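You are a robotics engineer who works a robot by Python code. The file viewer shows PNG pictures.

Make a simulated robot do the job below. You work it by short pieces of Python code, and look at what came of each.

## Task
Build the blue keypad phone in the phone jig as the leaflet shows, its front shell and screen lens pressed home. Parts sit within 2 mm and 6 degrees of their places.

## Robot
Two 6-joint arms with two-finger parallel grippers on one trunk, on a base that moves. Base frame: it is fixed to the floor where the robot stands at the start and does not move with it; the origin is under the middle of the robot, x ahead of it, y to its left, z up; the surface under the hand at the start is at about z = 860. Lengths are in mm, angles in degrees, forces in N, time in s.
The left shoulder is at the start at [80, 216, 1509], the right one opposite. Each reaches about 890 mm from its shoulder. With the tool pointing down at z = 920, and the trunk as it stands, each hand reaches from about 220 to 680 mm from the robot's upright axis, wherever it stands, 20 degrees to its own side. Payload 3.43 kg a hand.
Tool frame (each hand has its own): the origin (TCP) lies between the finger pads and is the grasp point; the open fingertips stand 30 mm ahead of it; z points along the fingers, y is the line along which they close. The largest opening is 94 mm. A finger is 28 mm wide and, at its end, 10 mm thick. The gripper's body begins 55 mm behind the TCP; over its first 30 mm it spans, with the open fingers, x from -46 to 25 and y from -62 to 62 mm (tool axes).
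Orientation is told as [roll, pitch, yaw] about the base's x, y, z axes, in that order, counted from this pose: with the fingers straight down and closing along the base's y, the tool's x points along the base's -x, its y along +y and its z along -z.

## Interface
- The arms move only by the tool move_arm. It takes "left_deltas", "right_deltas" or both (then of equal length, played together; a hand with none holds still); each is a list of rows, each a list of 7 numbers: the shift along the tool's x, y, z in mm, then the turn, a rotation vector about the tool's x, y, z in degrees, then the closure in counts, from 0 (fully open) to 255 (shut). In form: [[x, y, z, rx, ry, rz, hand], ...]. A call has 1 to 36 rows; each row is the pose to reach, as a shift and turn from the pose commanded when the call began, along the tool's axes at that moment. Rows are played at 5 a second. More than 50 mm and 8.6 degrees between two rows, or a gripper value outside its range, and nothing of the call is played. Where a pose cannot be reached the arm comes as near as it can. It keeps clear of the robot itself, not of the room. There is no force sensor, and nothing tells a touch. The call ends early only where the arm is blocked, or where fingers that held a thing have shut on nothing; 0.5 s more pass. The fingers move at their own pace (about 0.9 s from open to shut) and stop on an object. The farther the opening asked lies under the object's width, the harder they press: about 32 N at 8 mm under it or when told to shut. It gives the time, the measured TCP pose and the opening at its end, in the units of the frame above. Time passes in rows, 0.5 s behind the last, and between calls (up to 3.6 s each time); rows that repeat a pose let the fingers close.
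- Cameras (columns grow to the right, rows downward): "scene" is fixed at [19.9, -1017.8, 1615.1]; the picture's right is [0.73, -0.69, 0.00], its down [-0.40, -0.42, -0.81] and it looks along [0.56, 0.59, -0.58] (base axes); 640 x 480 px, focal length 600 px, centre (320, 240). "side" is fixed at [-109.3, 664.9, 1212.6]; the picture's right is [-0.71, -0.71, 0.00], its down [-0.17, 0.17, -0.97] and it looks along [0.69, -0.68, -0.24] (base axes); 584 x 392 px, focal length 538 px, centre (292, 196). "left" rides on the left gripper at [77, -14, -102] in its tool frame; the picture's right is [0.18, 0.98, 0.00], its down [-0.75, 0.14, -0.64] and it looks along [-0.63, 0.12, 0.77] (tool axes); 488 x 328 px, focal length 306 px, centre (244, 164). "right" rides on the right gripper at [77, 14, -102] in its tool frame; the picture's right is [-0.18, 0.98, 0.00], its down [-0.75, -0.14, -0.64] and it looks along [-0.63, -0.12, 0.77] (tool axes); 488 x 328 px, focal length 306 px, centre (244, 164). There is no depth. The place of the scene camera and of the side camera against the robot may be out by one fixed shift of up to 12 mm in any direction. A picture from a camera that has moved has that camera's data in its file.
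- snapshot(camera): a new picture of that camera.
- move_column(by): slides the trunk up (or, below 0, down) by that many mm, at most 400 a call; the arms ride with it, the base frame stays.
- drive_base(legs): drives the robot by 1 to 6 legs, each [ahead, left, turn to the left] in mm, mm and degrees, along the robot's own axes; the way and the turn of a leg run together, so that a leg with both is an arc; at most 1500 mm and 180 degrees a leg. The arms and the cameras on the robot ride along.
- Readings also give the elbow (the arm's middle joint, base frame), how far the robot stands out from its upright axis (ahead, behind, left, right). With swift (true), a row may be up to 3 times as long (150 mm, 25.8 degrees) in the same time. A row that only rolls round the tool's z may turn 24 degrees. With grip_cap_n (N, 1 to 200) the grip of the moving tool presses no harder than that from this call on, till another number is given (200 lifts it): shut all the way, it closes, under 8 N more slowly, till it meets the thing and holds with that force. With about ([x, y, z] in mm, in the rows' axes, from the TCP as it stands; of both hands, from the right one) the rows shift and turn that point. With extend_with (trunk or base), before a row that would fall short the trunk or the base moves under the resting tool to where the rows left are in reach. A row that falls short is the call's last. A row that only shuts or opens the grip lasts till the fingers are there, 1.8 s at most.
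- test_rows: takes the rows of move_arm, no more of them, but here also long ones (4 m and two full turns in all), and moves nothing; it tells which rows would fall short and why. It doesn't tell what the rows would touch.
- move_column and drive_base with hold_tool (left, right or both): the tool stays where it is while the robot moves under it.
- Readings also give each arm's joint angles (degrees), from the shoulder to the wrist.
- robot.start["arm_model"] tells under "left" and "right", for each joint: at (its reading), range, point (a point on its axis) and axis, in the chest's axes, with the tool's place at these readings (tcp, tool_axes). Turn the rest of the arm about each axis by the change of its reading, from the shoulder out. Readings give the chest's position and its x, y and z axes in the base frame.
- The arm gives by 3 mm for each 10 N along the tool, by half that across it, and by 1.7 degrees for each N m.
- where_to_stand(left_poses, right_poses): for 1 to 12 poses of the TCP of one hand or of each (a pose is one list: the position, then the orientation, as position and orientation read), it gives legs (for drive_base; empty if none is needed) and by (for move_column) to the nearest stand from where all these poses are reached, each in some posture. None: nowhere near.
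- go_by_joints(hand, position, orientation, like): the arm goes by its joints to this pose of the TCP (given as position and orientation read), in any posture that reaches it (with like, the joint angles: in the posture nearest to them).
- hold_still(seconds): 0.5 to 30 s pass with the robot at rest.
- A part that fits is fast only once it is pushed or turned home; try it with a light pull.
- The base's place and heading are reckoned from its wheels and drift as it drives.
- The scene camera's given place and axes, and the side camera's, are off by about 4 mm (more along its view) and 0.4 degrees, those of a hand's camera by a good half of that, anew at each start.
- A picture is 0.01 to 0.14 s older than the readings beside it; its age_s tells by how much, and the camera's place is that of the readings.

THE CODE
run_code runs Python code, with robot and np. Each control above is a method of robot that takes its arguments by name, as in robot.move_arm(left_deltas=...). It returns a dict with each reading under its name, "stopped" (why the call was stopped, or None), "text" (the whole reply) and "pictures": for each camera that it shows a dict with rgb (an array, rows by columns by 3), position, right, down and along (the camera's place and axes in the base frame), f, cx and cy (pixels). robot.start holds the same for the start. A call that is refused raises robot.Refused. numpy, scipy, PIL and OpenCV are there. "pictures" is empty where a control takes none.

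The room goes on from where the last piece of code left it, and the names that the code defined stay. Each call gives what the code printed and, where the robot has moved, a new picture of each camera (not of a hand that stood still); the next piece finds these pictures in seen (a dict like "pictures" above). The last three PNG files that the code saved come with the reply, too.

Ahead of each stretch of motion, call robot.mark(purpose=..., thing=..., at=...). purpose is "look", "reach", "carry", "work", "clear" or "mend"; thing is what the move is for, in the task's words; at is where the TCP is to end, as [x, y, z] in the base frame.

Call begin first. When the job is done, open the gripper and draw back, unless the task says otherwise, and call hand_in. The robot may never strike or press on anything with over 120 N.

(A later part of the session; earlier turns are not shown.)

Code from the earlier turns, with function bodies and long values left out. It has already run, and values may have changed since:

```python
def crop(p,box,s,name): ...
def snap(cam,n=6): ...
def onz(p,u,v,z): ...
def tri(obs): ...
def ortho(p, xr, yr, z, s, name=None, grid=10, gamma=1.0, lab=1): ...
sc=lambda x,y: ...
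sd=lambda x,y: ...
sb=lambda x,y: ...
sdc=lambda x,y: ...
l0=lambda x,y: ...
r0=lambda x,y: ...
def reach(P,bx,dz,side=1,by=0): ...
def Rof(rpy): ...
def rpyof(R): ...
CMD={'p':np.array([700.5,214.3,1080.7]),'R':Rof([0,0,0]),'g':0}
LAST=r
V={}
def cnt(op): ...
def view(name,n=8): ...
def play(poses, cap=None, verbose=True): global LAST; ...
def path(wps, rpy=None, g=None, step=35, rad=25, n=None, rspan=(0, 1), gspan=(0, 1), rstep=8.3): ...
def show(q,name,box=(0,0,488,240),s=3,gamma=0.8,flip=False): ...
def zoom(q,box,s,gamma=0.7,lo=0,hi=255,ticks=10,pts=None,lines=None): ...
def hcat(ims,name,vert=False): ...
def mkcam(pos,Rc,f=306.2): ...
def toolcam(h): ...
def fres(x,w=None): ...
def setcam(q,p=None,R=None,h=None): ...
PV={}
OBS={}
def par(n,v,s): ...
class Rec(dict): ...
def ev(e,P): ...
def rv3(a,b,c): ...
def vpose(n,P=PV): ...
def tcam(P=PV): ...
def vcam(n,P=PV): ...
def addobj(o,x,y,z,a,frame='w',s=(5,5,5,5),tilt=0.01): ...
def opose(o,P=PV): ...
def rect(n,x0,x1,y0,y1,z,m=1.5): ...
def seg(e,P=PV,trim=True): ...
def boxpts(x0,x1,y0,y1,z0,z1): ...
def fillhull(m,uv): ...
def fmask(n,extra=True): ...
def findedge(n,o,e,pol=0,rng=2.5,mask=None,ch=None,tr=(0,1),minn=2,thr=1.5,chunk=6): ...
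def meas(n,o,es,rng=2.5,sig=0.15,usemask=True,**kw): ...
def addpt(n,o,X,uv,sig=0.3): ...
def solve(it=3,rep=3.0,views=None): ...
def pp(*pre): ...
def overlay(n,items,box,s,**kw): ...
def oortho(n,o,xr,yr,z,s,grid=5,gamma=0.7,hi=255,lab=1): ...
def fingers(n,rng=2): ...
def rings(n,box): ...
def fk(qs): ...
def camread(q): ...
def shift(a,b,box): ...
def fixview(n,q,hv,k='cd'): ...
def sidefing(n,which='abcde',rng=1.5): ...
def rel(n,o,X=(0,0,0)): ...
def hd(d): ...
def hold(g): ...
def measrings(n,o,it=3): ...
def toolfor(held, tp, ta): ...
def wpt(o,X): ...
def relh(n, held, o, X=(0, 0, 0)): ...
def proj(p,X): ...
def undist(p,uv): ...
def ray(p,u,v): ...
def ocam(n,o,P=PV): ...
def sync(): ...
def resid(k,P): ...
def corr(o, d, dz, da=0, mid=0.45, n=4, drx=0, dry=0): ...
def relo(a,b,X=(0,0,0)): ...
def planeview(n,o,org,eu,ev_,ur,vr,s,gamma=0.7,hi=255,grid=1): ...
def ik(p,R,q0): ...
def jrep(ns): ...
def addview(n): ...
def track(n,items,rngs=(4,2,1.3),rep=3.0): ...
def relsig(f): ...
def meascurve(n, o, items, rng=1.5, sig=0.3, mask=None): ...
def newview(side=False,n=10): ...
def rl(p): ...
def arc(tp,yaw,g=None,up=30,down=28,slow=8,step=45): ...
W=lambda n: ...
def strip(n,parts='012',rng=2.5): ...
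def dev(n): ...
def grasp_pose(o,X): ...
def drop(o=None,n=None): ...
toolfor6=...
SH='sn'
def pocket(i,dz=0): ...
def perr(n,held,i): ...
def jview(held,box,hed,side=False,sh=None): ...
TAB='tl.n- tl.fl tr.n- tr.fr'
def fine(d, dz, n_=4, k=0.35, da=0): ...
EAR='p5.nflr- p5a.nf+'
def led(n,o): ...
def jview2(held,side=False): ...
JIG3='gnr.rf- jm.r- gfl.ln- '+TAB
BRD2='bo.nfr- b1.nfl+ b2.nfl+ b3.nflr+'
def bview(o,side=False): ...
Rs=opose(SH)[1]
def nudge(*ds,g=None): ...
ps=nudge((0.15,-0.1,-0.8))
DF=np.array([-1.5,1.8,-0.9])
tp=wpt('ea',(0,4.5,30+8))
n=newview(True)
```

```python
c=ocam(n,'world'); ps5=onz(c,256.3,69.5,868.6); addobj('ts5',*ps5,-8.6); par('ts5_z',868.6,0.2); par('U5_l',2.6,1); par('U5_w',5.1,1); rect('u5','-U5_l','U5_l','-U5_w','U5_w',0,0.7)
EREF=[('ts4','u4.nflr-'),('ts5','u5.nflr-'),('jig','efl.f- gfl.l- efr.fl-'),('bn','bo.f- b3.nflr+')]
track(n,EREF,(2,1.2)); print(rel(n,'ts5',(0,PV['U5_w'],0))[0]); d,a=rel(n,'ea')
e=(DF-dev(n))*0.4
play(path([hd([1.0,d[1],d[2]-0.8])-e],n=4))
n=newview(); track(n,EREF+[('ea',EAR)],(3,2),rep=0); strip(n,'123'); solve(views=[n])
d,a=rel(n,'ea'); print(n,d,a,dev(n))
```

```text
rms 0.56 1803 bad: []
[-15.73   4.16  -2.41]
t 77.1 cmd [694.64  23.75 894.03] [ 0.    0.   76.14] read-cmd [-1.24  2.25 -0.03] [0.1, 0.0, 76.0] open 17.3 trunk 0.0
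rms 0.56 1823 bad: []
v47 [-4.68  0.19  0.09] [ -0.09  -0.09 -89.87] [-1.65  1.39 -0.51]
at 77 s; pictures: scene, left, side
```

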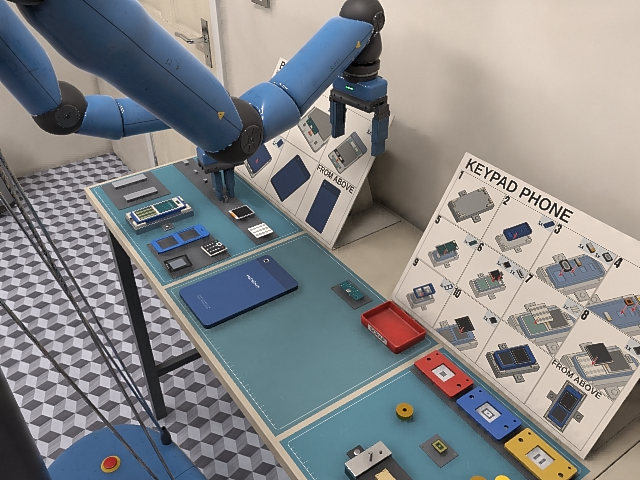

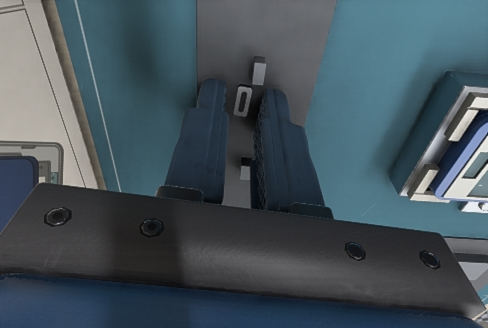

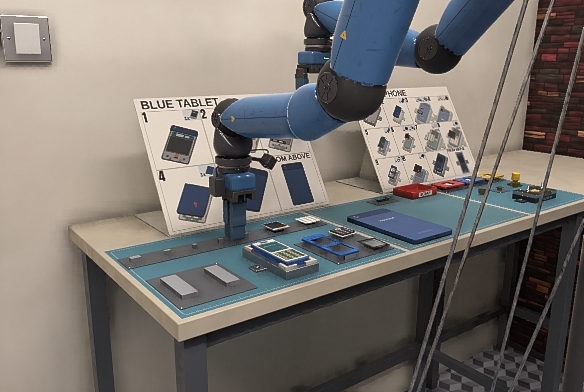

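```python
p=hd([0,0.1,-0.8]); play([(p,CMD['R'],cnt(13)),(p,CMD['R'],255)],cap=8)
n=newview(n=20); track(n,EREF,(3,1.5),rep=0); strip(n,'123'); solve(2,rep=0); d,a=rel(n,'ea'); print(n,d,a,dev(n))
addobj('ea1',d[0],0.05,d[2],-90,'t',s=(1,0.05,0.2,0.3),tilt=0.5)
par('P5_b',5.2,1)
SLOT=[(f'P5_a*{np.sin(t):.3f}',f'{sy}*(P5_b-P5_a+P5_a*{np.cos(t):.3f})',0,np.sin(t),sy*np.cos(t),1) for sy in(1,-1) for t in(0,)]
for k in('v46','v47'): meascurve(k,'ea',SLOT,2,0.2)
print(meas(n,'ea1','p5.r-',2.5,usemask=False),meascurve(n,'ea1',SLOT[1:],2.5,0.2)); solve(views=[n]); pp('ea1','P5')
hcat([zoom(V['v47'],(225,75,265,125),11,gamma=0.8,hi=200),overlay(n,[('ea1','p5')],(225,75,265,125),11,gamma=0.8,hi=200)],'a.png')
```

```text
t 79.3 cmd [694.55  23.78 893.23] [ 0.    0.   76.14] read-cmd [-1.95  0.72 -0.53] [0.1, 0.1, 76.0] open 6.4 trunk 0.0
v48 [-3.92 -0.46  1.17] [ -0.05  -0.1  -89.84] [-2.37  0.84 -0.77]
[] 1
rms 0.55 1843 bad: []
ea1_x=-3.93(0.14) ea1_y=0.05(0.05) ea1_z=1.17(0.20) ea1_a=-90.00(0.30) ea1_rx=0.01(0.50) ea1_ry=0.00(0.50)
P5_l=3.44(0.03) P5_w=7.96(0.03) P5_H=2.37(0.09) P5_a=1.36(0.03) P5_b=5.53(0.05)
at 79 s; pictures: scene, left, side, a.png
```

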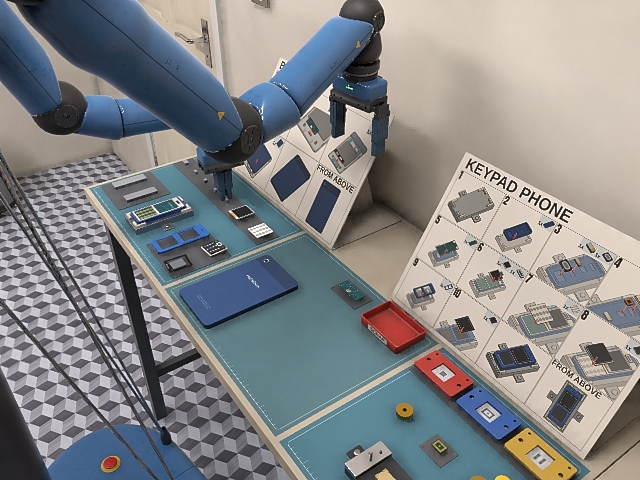

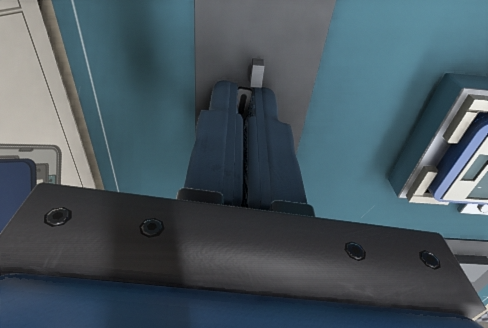

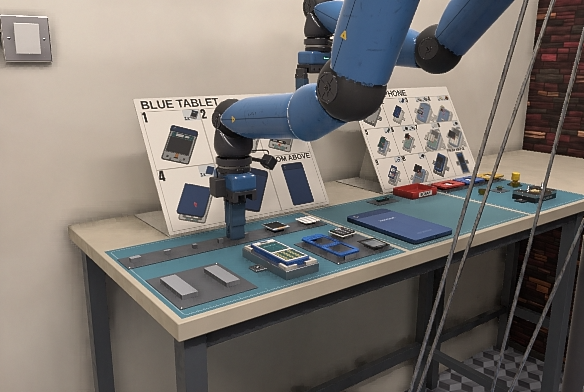

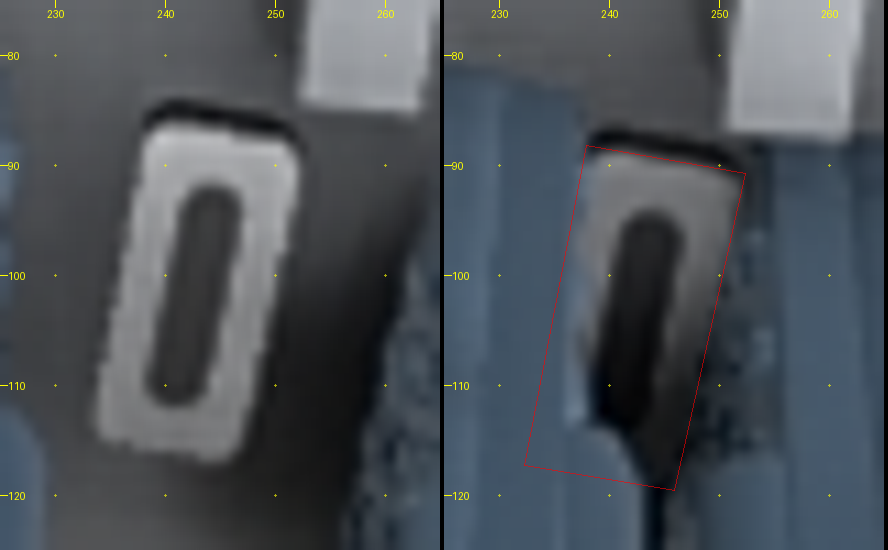

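```python
EX=lambda:(PV['B_g']+PV['B_h'])/2
p,yaw=toolfor('ea1',wpt('bn',(EX(),0,3.1+2.8)),PV['bn_a']); robot.mark(purpose="carry",thing="earpiece",at=rl(p-[0,0,3]))
DJ=np.array([-2.65,2.1,-0.8])
play(arc(p-DJ,yaw+0.12,up=42,down=20,slow=6))
def eview(held):
    n=newview()
    track(n,[('bn','rings'),('bn','bo.nflr- b1.nfl+ b2.nl+'),('jig','gfr.rf- gfr.n efr.lf- tr.fr tl.fl')],(3,1.5,1.2),rep=0)
    if held:
        meascurve(n,'ea1',SLOT[1:],1.5,0.2); solve(2,views=[n]); d,a=relh(n,held,'bn',(0,0,-3.1)); d[0]-=EX(); print(n,d,a,dev(n)); return n,d,a
    return n
n,d,a=eview('ea1')
overlay(n,[('ea1','p5'),('bn','b3 bo')],(190,20,470,170),4.5,ticks=50,gamma=0.9).save('a.png')
```

```text
t 81.0 cmd [584.75  50.87 920.95] [ 0.    0.   81.71] read-cmd [-2.35  2.83  0.85] [0.0, 0.3, 81.5] open 6.4 trunk 0.0
rms 0.57 1874 bad: []
v49 [ 0.3  -0.57  3.3 ] [-0.25  0.08 -0.08] [-2.4   1.67 -0.32]
at 81 s; pictures: scene, left, side, a.png
```

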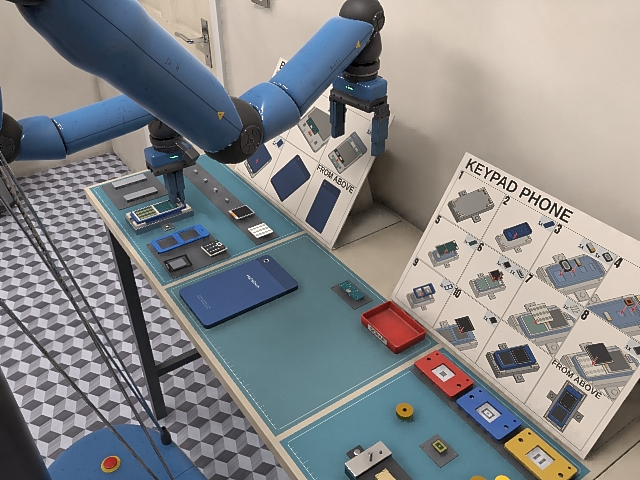

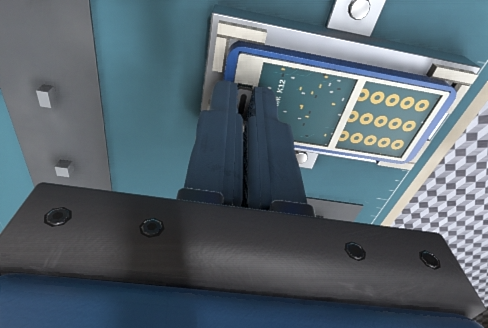

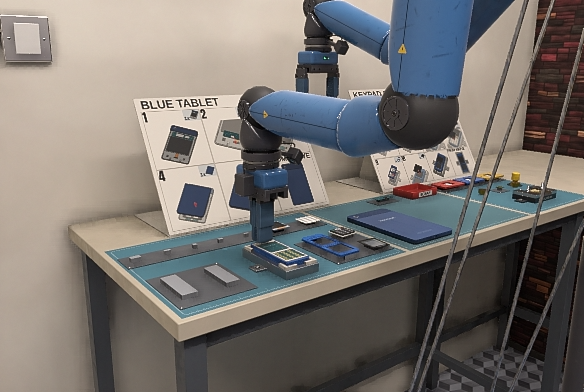

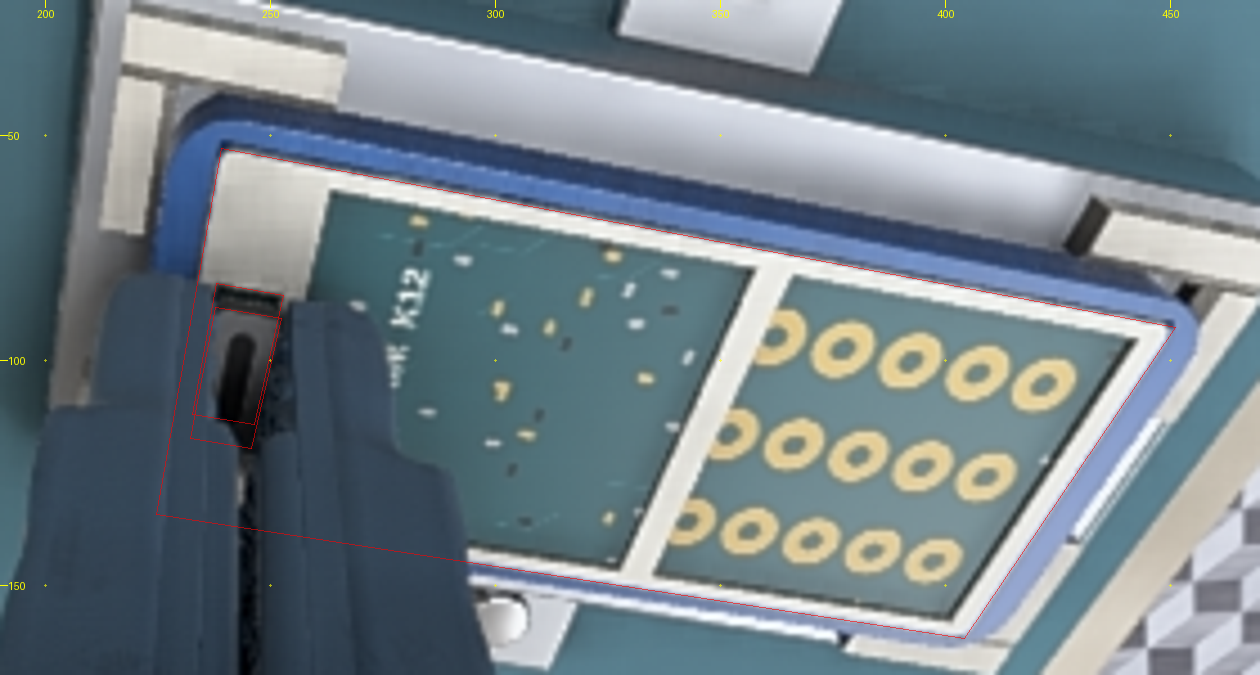

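```python
play(fine(d,-(d[2]-0.7),4,k=0.5))
n,d,a=eview('ea1')
```

```text
t 81.9 cmd [584.66  51.26 918.59] [ 0.    0.   81.71] read-cmd [-1.66  1.94 -1.19] [0.0, 0.3, 81.5] open 6.4 trunk 0.0
rms 0.58 1905 bad: []
v50 [0.25 0.26 0.32] [-0.27  0.13 -0.1 ] [-2.23  2.14 -0.94]
at 82 s; pictures: scene, left, side
```

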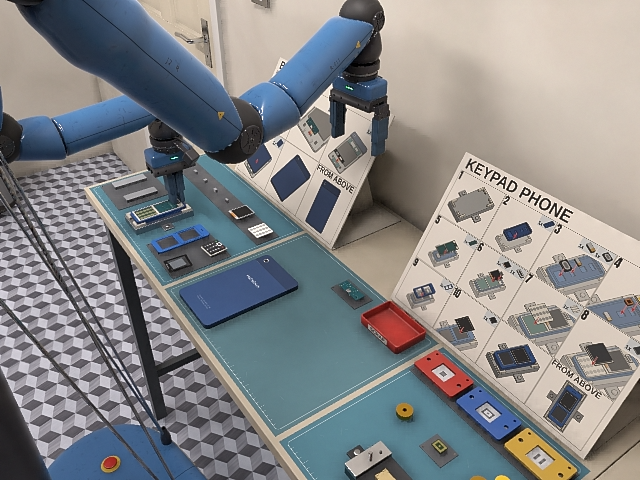

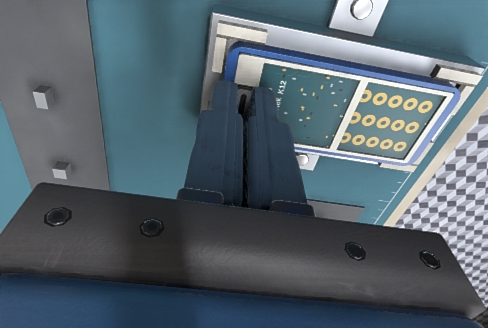

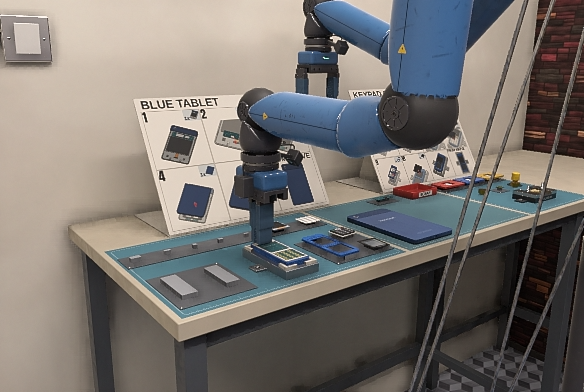

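```python
play(nudge((-0.2,-0.15,-0.3),(-0.2,-0.15,-0.9)))
n,d,a=eview('ea1')
rect('b3t','(B_g+B_h)/2-P5_l','(B_g+B_h)/2+P5_l','-P5_w','P5_w',1.55)
if abs(d[0])<0.35 and abs(d[1])<0.4:
    play(hold(cnt(13))); n=eview(None)
overlay(n,[('bn','b3t')],(210,70,280,130),9,ticks=50,hi=220).save('a.png')
```

```text
t 82.8 cmd [584.44  51.14 917.69] [ 0.    0.   81.71] read-cmd [-1.84  1.96 -0.49] [0.0, 0.3, 81.5] open 6.4 trunk 0.0
rms 0.59 1936 bad: []
v51 [-0.06  0.18  0.02] [-0.28  0.1  -0.1 ] [-2.36  2.25 -0.34]
t 83.5 cmd [584.44  51.14 917.69] [ 0.    0.   81.71] read-cmd [-2.64  3.06  0.01] [0.0, 0.3, 81.5] open 13.6 trunk 0.0
at 84 s; pictures: scene, left, side, a.png
```

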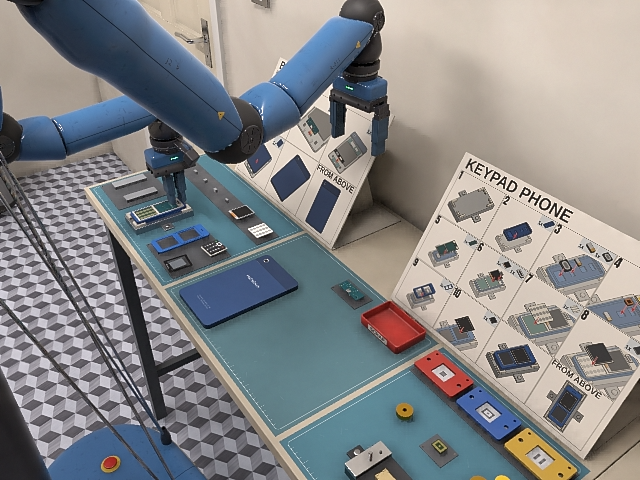

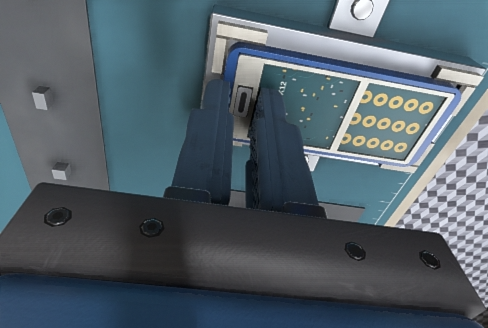

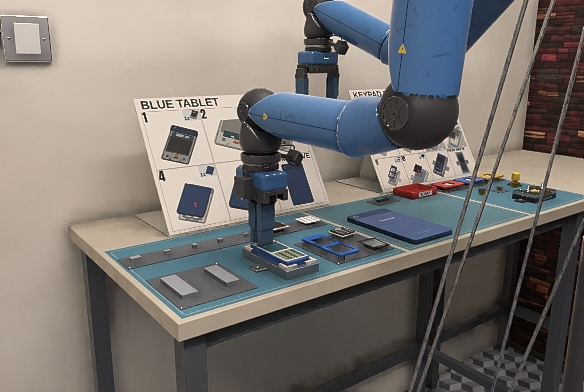

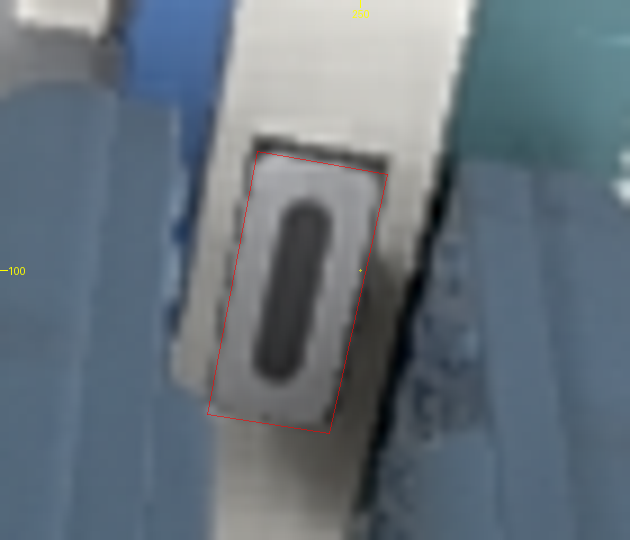

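```python
for k,v in dict(C_L=23,C_W=20,C_a=-17,C_b=21,C_w=18,C_H=3,C_ow=10,C_oa=-18.5).items(): par(k,v,1.5)
par('C_W',20.1,0.15); par('C_L',23,0.15)
rect('co','-C_L','C_L','-C_W','C_W',0,1.5); rect('cb','-C_L','C_L','-C_W','C_W','-C_H',1.5); rect('ci','C_a','C_b','-C_w','C_w',0,1.5); rect('cf','-C_L','C_oa','-C_ow','C_ow',0,0.5)
SCR='co.nflr- ci.nflr+'
addobj('sc',673.5,-66.5,871.8,-8.5); par('sc_z',871.8,0.7)
for k in('v23','v24'): track(k,[('sc',SCR)],(2,1.2),rep=0)
pp('sc','C')
DF=np.array([-2.0,1.3,-0.9])
tp=wpt('sc',(0,0,30+4)); robot.mark(purpose="reach",thing="screen",at=rl(tp-[0,0,5]))
play(arc(tp-DF,PV['sc_a']+0.1,cnt(49),up=24,down=30,slow=6))
n=newview(True); track(n,[('sc',SCR)],rep=0); strip(n,'234'); track(n,[('sc',SCR+' cb.n'),('ts5','u5.nflr-'),('ts4','u4.nflr-')],(3,1.2)); print(n,rel(n,'sc'),dev(n)); pp('sc','C')
overlay(n,[('sc','co'),('ts5','u5')],(0,0,488,200),2.8,ticks=50,gamma=0.9).save('a.png')
```

```text
sc_x=672.17(0.44) sc_y=-65.05(0.75) sc_z=872.36(0.52) sc_a=-8.61(0.21)
C_L=23.08(0.09) C_W=20.24(0.09) C_a=-16.86(0.12) C_b=21.05(0.15) C_w=18.25(0.10) C_H=3.00(1.50) C_ow=10.00(1.50) C_oa=-18.50(1.50)
t 87.6 cmd [674.16 -66.35 907.26] [ 0.    0.   -8.51] read-cmd [-3.96  2.65  0.34] [0.4, 0.1, -8.4] open 49.4 trunk 0.0
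rms 0.6 2004 bad: [('v53', 'st', 't4.f', [-1.1, -1.1])]
v53 (array([ 2.25, -1.72, -4.66]), array([-0.34, -0.18, -0.1 ])) [-3.4   1.82 -0.78]
sc_x=672.66(0.22) sc_y=-66.35(0.25) sc_z=871.80(0.22) sc_a=-8.60(0.12)
C_L=23.15(0.06) C_W=20.31(0.05) C_a=-16.98(0.07) C_b=21.40(0.09) C_w=18.54(0.05) C_H=0.03(0.19) C_ow=10.00(1.50) C_oa=-18.50(1.50)
at 88 s; pictures: scene, left, side, a.png
```

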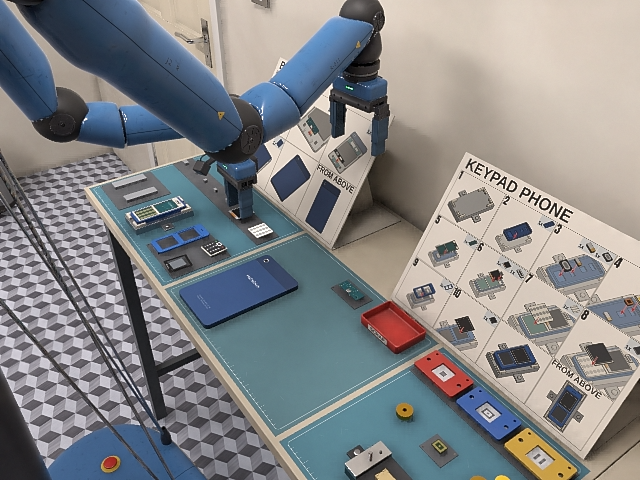

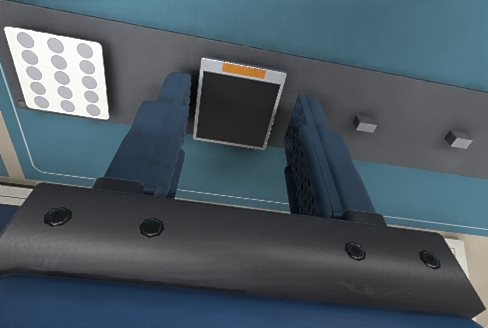

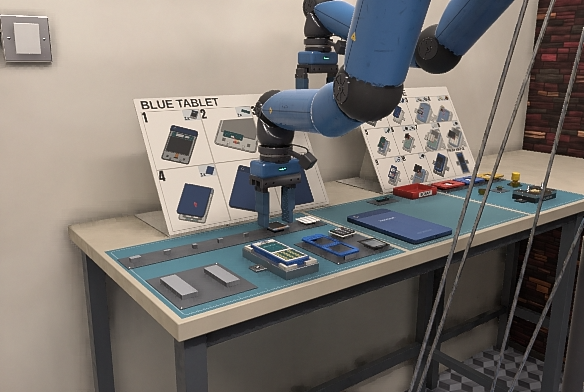

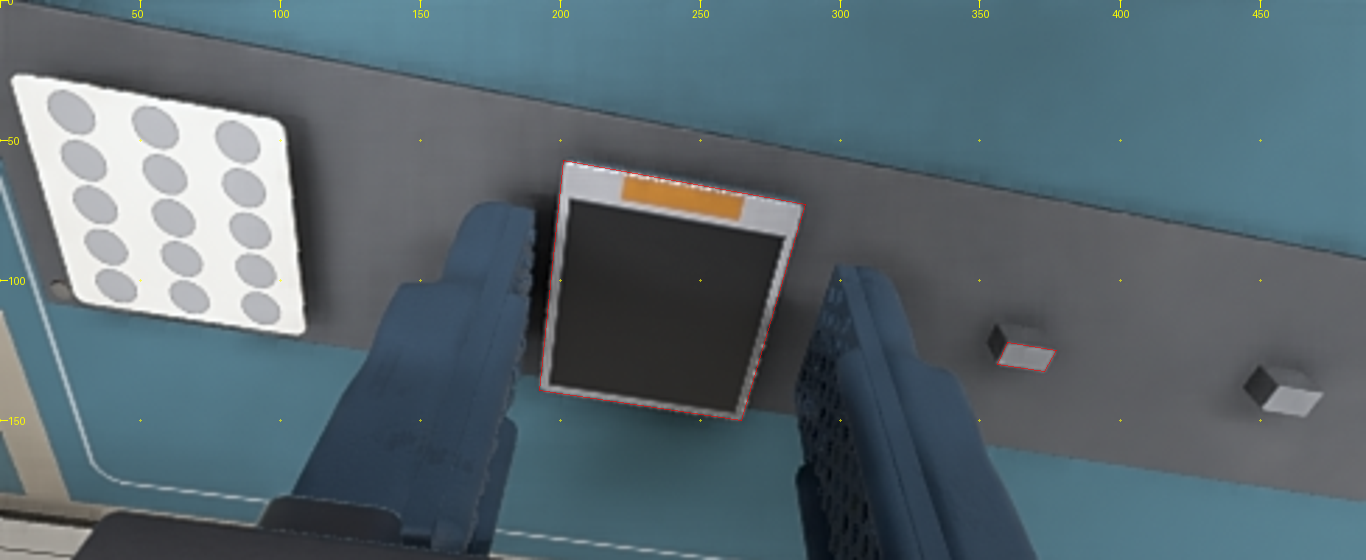

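```python
OBS.pop((n,'sc','cb.n')); OBS.pop((n,'st','t4.f'),None); OBS.pop((n,'st','t3.f'),None)
c=ocam(n,'world'); cs=np.array([onz(c,u,v,870.3) for u,v in((3,25.5),(101.7,42.5),(109.3,120),(27,108.3))]); print(cs[:,:2].T,[np.linalg.norm(cs[i]-cs[i-1]).round(1) for i in range(4)])
addobj('dm',*cs.mean(0),np.degrees(np.arctan2(*(cs[2]+cs[3]-cs[0]-cs[1])[1::-1]))); par('dm_z',870.3,1)
par('M_L',20.2,1); par('M_W',20.2,1); rect('mo','-M_L','M_L','-M_W','M_W',0,3); DOM='mo.nflr-'
SREF=[('ts5','u5.nflr-'),('ts4','u4.nflr-'),('dm',DOM)]
track(n,SREF,(2,1.2)); pp('dm','M'); d,a=rel(n,'sc')
e=(np.array([-2.7,1.6,-0.7])-dev(n))*0.4
play(path([hd([d[0],d[1],d[2]-0.9])-e],rpyof(CMD['R'])+[-0.15,0,0],cnt(47),n=4))
n=newview(); track(n,SREF+[('sc',SCR)],(3,2,1.2)); d,a=rel(n,'sc'); print(n,d,a,dev(n))
```

```text
[[ 636.74  642.35  682.56  677.03]
 [-166.98 -126.8  -133.13 -173.35]] [np.float64(40.8), np.float64(40.6), np.float64(40.7), np.float64(40.6)]
rms 0.59 2005 bad: []
dm_x=659.61(0.53) dm_y=-149.84(0.71) dm_z=870.29(0.97) dm_a=-8.59(0.19)
M_L=20.23(0.16) M_W=20.18(0.16)
t 89.0 cmd [675.78 -68.28 901.75] [-0.15  0.   -8.51] read-cmd [-3.48  2.98 -0.25] [-0.4, 0.1, -8.6] open 46.5 trunk 0.0
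rms 0.59 2024 bad: []
v54 [0.11 0.37 1.19] [ 0.34 -0.14 -0.08] [-3.22  1.82 -1.15]
at 89 s; pictures: scene, left, side
```

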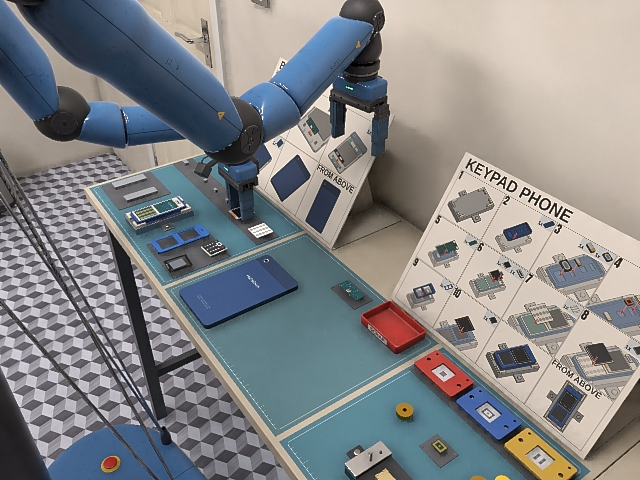

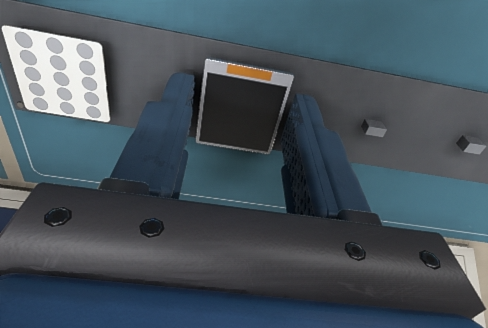

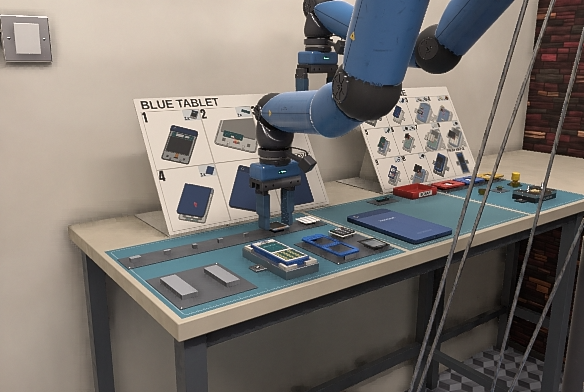

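```python
play(hold(255),cap=10)
n=newview(); track(n,SREF,(2,1.2),rep=0); d,a=rel(n,'sc'); addobj('sc1',d[0],0.08,d[2],0,'t',s=(1,0.1,0.3,0.3),tilt=1)
SCR1='co.nf- ci.nfl+'; meas(n,'sc1',SCR1+' ci.r+',2,usemask=False,tr=(0,1)); solve(views=[n]); pp('sc1')
assert 39<LAST['left_opening']<41
CX=lambda:(PV['B_c']+PV['B_e'])/2
def carry(held,tp,ta,thing,up=34,down=20,drop=3):
    p,rp=toolfor6(held,tp,ta); robot.mark(purpose="carry",thing=thing,at=rl(p-[0,0,drop])); p=p-DJ
    a_=path([CMD['p']+[0,0,up],p+[0,0,down],p+[0,0,6]],np.array([np.clip(rp[0],-1,1)*.7,np.clip(rp[1],-1,1)*.7,rp[2]])-[0.0,0.1,-0.18],step=40,rad=18,rspan=(.2,.8))
    play(a_+[(p+[0,0,t],a_[-1][1],255) for t in(2.4,0.6,0)])
DJ=np.array([-2.6,2.15,-0.6])
carry('sc1',wpt('bn',(CX(),0,3.2+3)),PV['bn_a'],"screen")
def sview(held):
    n=newview(); V[n]['occ']=[('sc1',(-23,23,-20,20,-3.2,0))]
    track(n,[('bn','rings'),('bn','bo.lr- b1.fl+'),('jig','jm.r- '+TAB)],(3,1.5,1.2),rep=0)
    if held:
        meas(n,held,SCR1,1.5,usemask=False); solve(2,views=[n]); d,a=relh(n,held,'bn',(0,0,-3.2)); d[0]-=CX(); print(n,d,a,dev(n)); return n,d,a
    return n
n,d,a=sview('sc1')
overlay(n,[('sc1','co'),('bn','b2 b3t')],(150,0,350,180),4,ticks=50,gamma=0.9).save('a.png')
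```

```text
t 90.1 cmd [675.78 -68.28 901.75] [-0.15  0.   -8.51] read-cmd [-2.58  2.28 -0.05] [-0.4, 0.1, -8.6] open 39.9 trunk 0.0
rms 0.59 2041 bad: []
sc1_x=-0.42(0.15) sc1_y=0.04(0.05) sc1_z=0.92(0.24) sc1_a=0.01(0.18) sc1_rx=0.06(0.42) sc1_ry=-0.21(0.27)
t 92.7 cmd [555.7   51.28 921.25] [-0.04  0.04 -8.21] read-cmd [-2.3   2.12  0.45] [0.1, 0.0, -8.6] open 39.9 trunk 0.0
rms 0.6 2064 bad: [('v56', 'bn', 'bo.l', [0.7, 0.6])]
v56 [0.51 0.37 3.21] [ 0.22 -0.15 -0.19] [-2.2   2.32 -0.4 ]
at 93 s; pictures: scene, left, side, a.png
```

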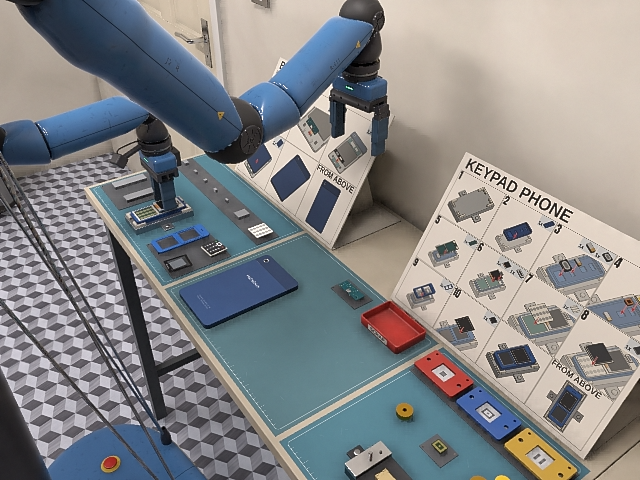

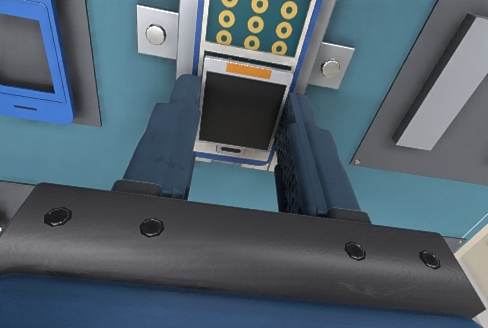

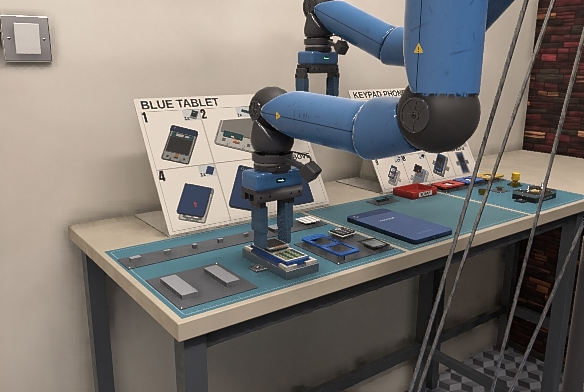

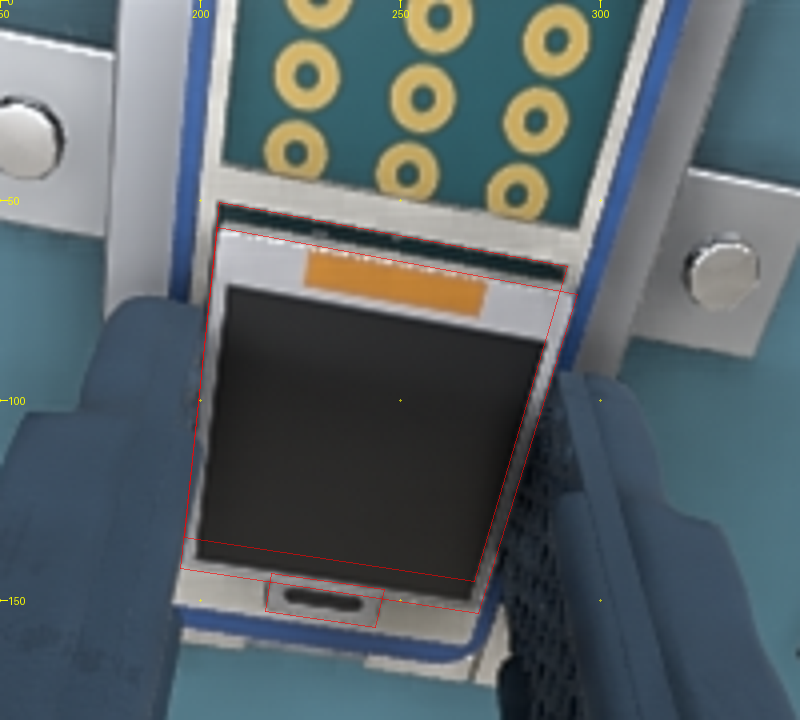

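```python
addobj('ea2',*wpt('bn',(EX(),0,1.55)),PV['bn_a']); meas('v52','ea2','p5a.nf+',1.5,usemask=False); meascurve('v52','ea2',SLOT,2,0.2); meas(n,'ea2','p5a.nf+',1.5,usemask=False); meascurve(n,'ea2',SLOT,2,0.2); solve(2,rep=0); print(relo('ea2','bn'),EX())
SCR1='co.n- ci.nfl+'; OBS.pop((n,'sc1','co.f'),None); solve(2,rep=0)
play(fine(d,-(d[2]-0.5),4,k=0.5,da=-0.15))
n,d,a=sview('sc1')
```

```text
(array([47.49, -0.07,  1.19]), array([-0.03,  0.04, -0.45])) 47.337827601916985
t 93.7 cmd [555.33  51.07 918.65] [-0.04  0.04 -8.06] read-cmd [-1.33  2.03  0.15] [0.1, 0.0, -8.6] open 39.9 trunk 0.0
rms 0.6 2093 bad: [('v57', 'bn', 'bo.l', [0.7, 0.6])]
v57 [ 0.58 -0.44  0.96] [ 0.22 -0.05 -0.18] [-1.87  1.73 -0.04]
at 94 s; pictures: scene, side
```

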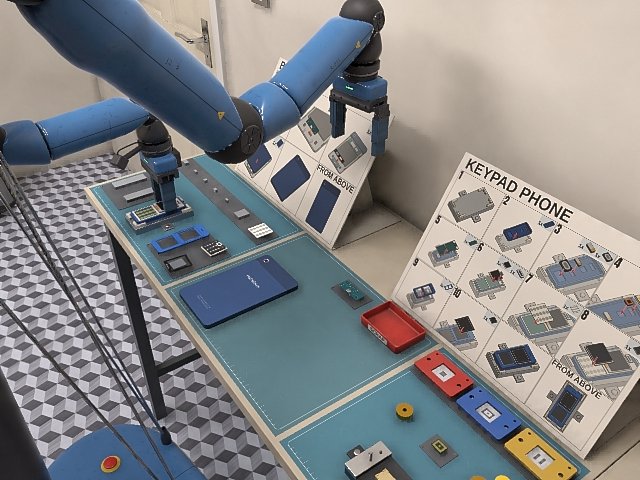

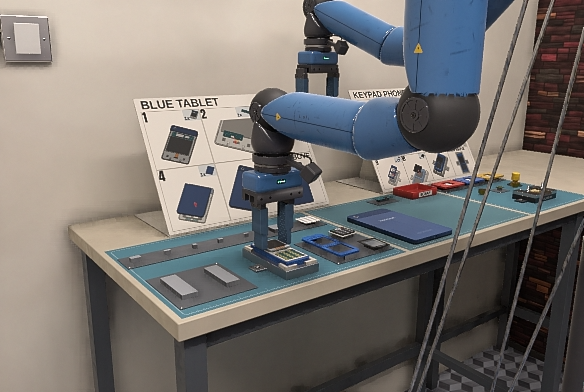

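```python
for k in list(OBS):
    if k[2]=='bo.l' and k[0] not in('v49','v50','v51','v52'): del OBS[k]
def sview(held):
    n=newview(); V[n]['occ']=[('sc1',(-23,23,-20,20,-3.2,0))]
    track(n,[('bn','rings'),('bn','bo.r- b1.fl+'),('jig','jm.r- '+TAB)],(3,1.5,1.2),rep=0)
    if held:
        meas(n,held,SCR1,1.5,usemask=False); solve(2,views=[n]); d,a=relh(n,held,'bn',(0,0,-3.2)); d[0]-=CX(); print(n,d,a,dev(n)); return n,d,a
    return n
play(nudge((-0.45,0.25,-0.2),(-0.45,0.25,-0.5)))
n,d,a=sview('sc1')
```

```text
t 94.3 cmd [554.92  51.39 918.15] [-0.04  0.04 -8.06] read-cmd [-1.32  1.01 -0.45] [0.1, 0.0, -8.6] open 39.9 trunk 0.0
rms 0.58 2090 bad: [('v58', 'sc1', 'co.n', [-0.0, -1.2])]
v58 [-0.24 -0.59  0.28] [ 0.18 -0.08 -0.18] [-2.27  1.44 -0.25]
at 94 s; pictures: scene, side
```

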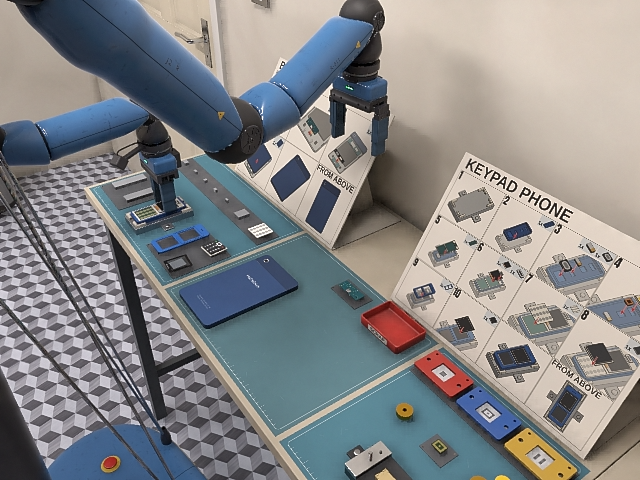

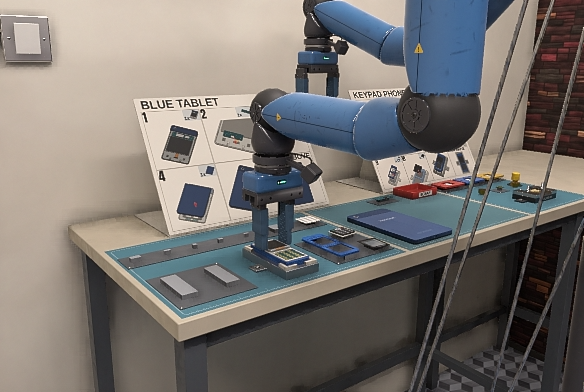

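```python
OBS.pop(('v58','sc1','co.n')); SCR1='ci.nfl+'
play(nudge((0.1,0.45,0),(0.1,0.45,-0.4)))
n,d,a=sview('sc1')
overlay(n,[('sc1','co'),('bn','b2')],(185,35,310,165),6,ticks=50,gamma=0.9).save('a.png')
```

```text
t 95.2 cmd [555.08  51.82 917.75] [-0.04  0.04 -8.06] read-cmd [-2.38  1.88 -0.05] [0.1, 0.0, -8.6] open 39.9 trunk 0.0
rms 0.57 2110 bad: []
v59 [-0.95  0.01 -0.33] [ 0.19 -0.05 -0.18] [-3.05  1.7  -0.45]
at 95 s; pictures: scene, side, a.png
```

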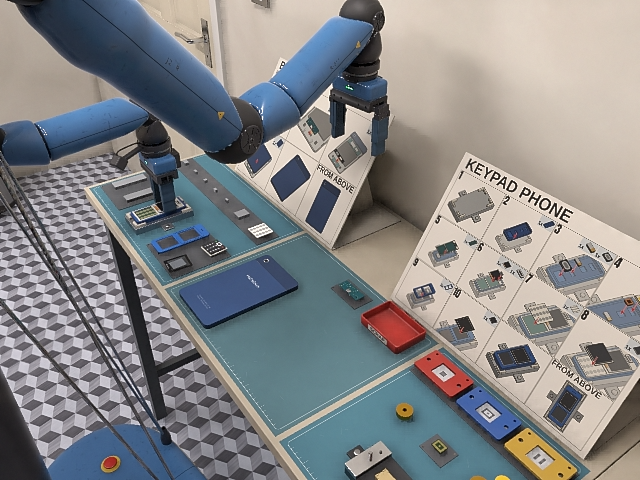

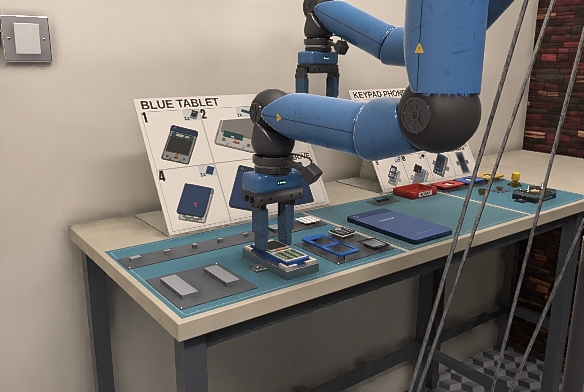

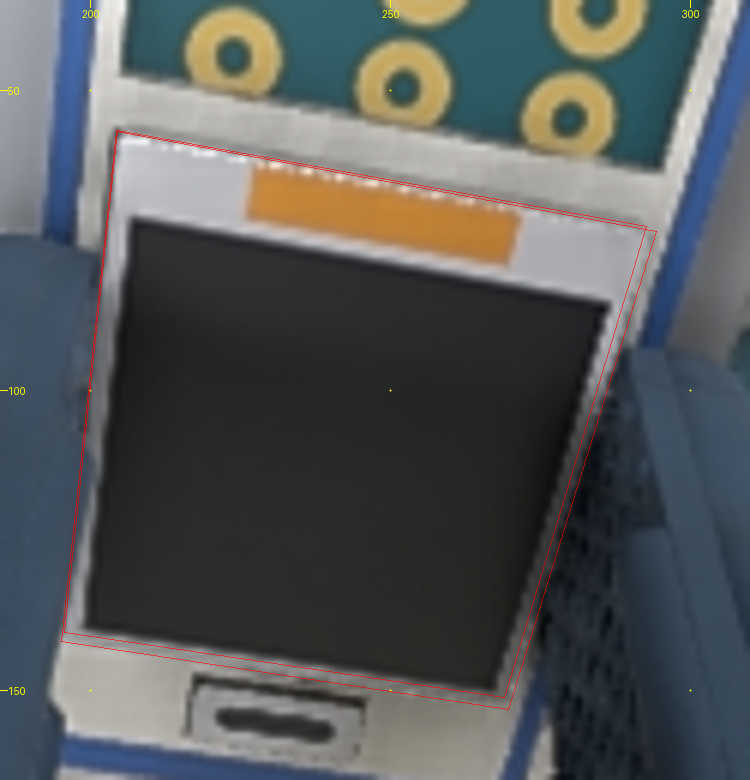

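```python
play(nudge((0.6,0,-0.1),(0.6,0,-0.6)))
n,d,a=sview('sc1'); print(shift(V['v56'],V[n],(205,62,285,100)))
```

```text
t 95.9 cmd [555.68  51.73 917.15] [-0.04  0.04 -8.06] read-cmd [-1.98  2.87 -0.85] [0.1, 0.0, -8.6] open 39.9 trunk 0.0
rms 0.59 2130 bad: [('v60', 'jig', 'jm.r', [0.7, 0.5]), ('v60', 'jig', 'tl.l', [0.9, 0.8]), ('v60', 'jig', 'tr.r', [0.5, 0.6])]
v60 [-0.11  0.29 -0.86] [ 0.31 -0.23 -0.02] [-2.86  1.93 -0.38]
(array([-0.42,  0.01], dtype=float32), 0.9053578294210792)
at 96 s; pictures: scene, side
```

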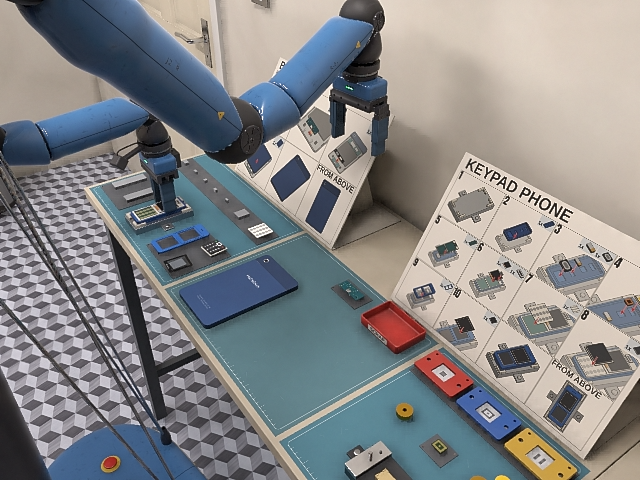

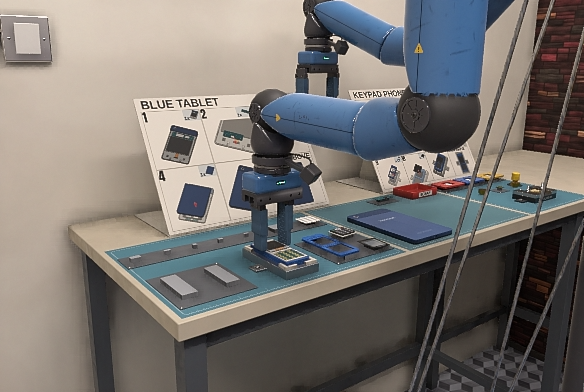

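```python
drop('jig','v60')
play(hold(cnt(48)))
n=newview(True); addobj('bm',*opose('bn')[0],PV['bn_a'],s=(0.7,0.7,0.1,0.4),tilt=0.1)
track(n,[('bm','rings'),('bm','bo.r- b1.fl+'),('jig','jm.r- '+TAB)],(3,1.5,1.2),rep=0)
addobj('sc2',*wpt('bm',(CX(),0,1.5)),PV['bm_a'],tilt=3); track(n,[('sc2','ci.nflr+')],(2,1.2)); print(relo('bm','bn'),relo('sc2','bm'),CX()); pp('sc2')
overlay(n,[('sc2','co')],(180,20,320,175),5.5,ticks=50,gamma=0.9).save('a.png')
zoom(V['d53'],(288,208,328,230),20).save('b.png')
```

```text
t 96.9 cmd [555.68  51.73 917.15] [-0.04  0.04 -8.06] read-cmd [-4.18  1.77 -0.75] [0.0, 0.0, -8.0] open 47.8 trunk 0.0
rms 0.57 2145 bad: []
(array([-0.19,  0.44,  0.05]), array([-0.01,  0.04, -0.22])) (array([17.81, -0.07,  1.35]), array([0.13, 0.02, 0.07])) 18.135936515276565
sc2_x=552.10(0.26) sc2_y=53.92(0.13) sc2_z=886.69(0.43) sc2_a=-8.51(0.25) sc2_rx=0.12(0.64) sc2_ry=0.03(0.39)
at 97 s; pictures: scene, left, side, a.png, b.png
```

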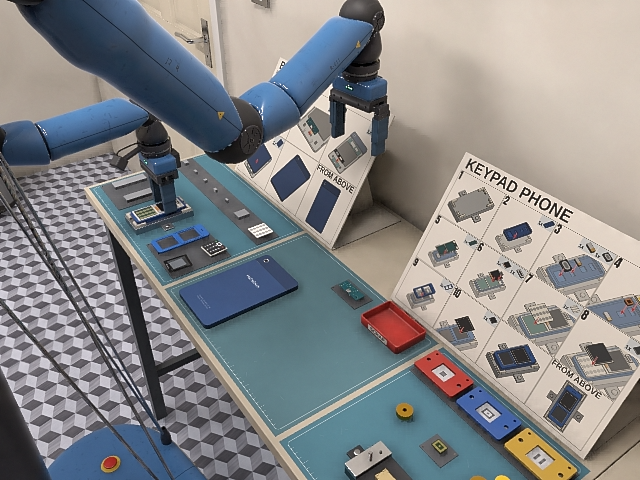

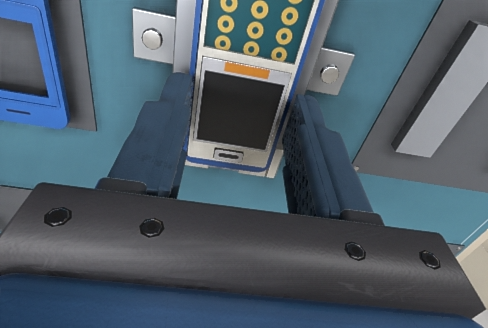

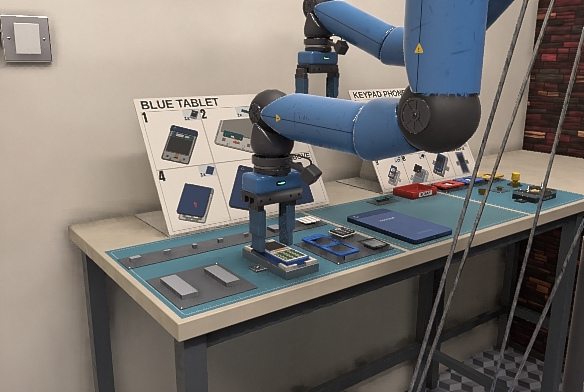

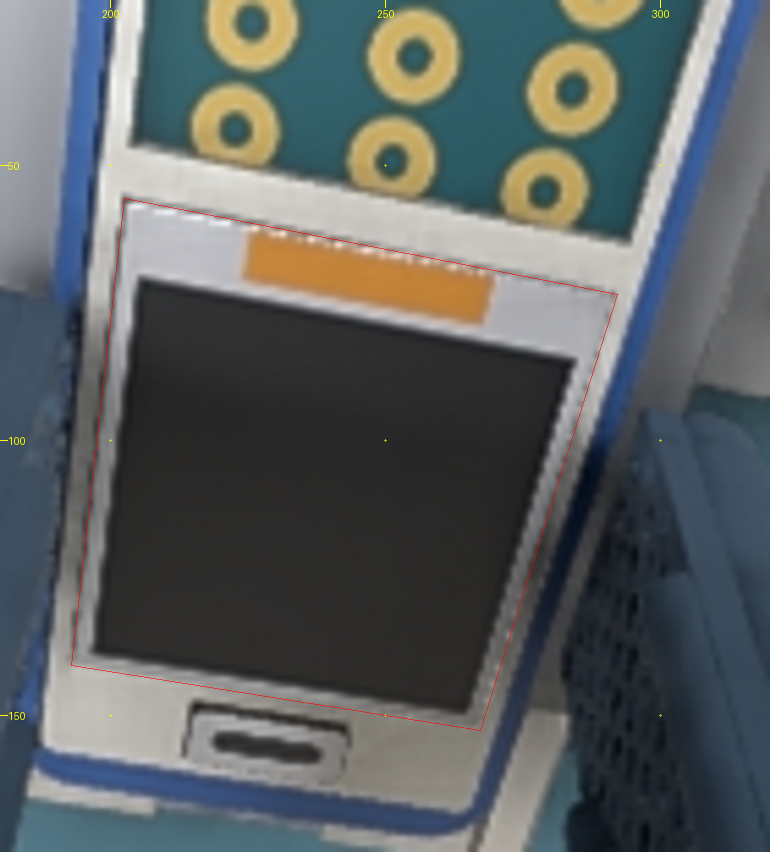

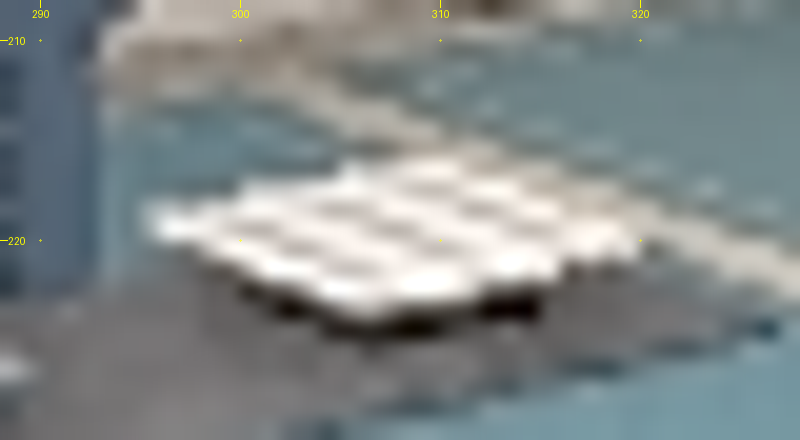

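```python
DF=np.array([-2.9,1.7,-0.8])
tp=wpt('dm',(0,0,30+3.5)); robot.mark(purpose="reach",thing="dome sheet",at=rl(tp-[0,0,4]))
play(arc(tp-DF,PV['dm_a']+0.1,cnt(48),up=24,down=30,slow=6))
n=newview(True); track(n,[('dm',DOM)],rep=0); strip(n,'34'); track(n,[('dm',DOM)],(3,1.2)); print(n,rel(n,'dm'),dev(n)); pp('dm','M')
overlay(n,[('dm','mo')],(100,0,488,200),3,ticks=50,gamma=0.9).save('a.png')
hcat([oortho(k,'dm',(-25,25),(-25,25),0,10,gamma=1.6,lab=2) for k in('v54',n)],'b.png')
```

```text
t 99.5 cmd [ 662.57 -151.68  904.65] [ 0.    0.   -8.48] read-cmd [-1.97  2.58  0.05] [0.0, 0.1, -8.3] open 47.8 trunk 0.0
rms 0.57 2153 bad: [('v62', 'st', 't4.f', [-0.9, -1.0])]
v62 (array([-0.54,  0.06, -3.67]), array([ 0.02, -0.18, -0.16])) [-2.29  1.61 -0.48]
dm_x=659.66(0.42) dm_y=-149.93(0.48) dm_z=870.50(0.76) dm_a=-8.56(0.10)
M_L=20.27(0.11) M_W=20.23(0.11)
at 100 s; pictures: scene, left, side, a.png, b.png
```

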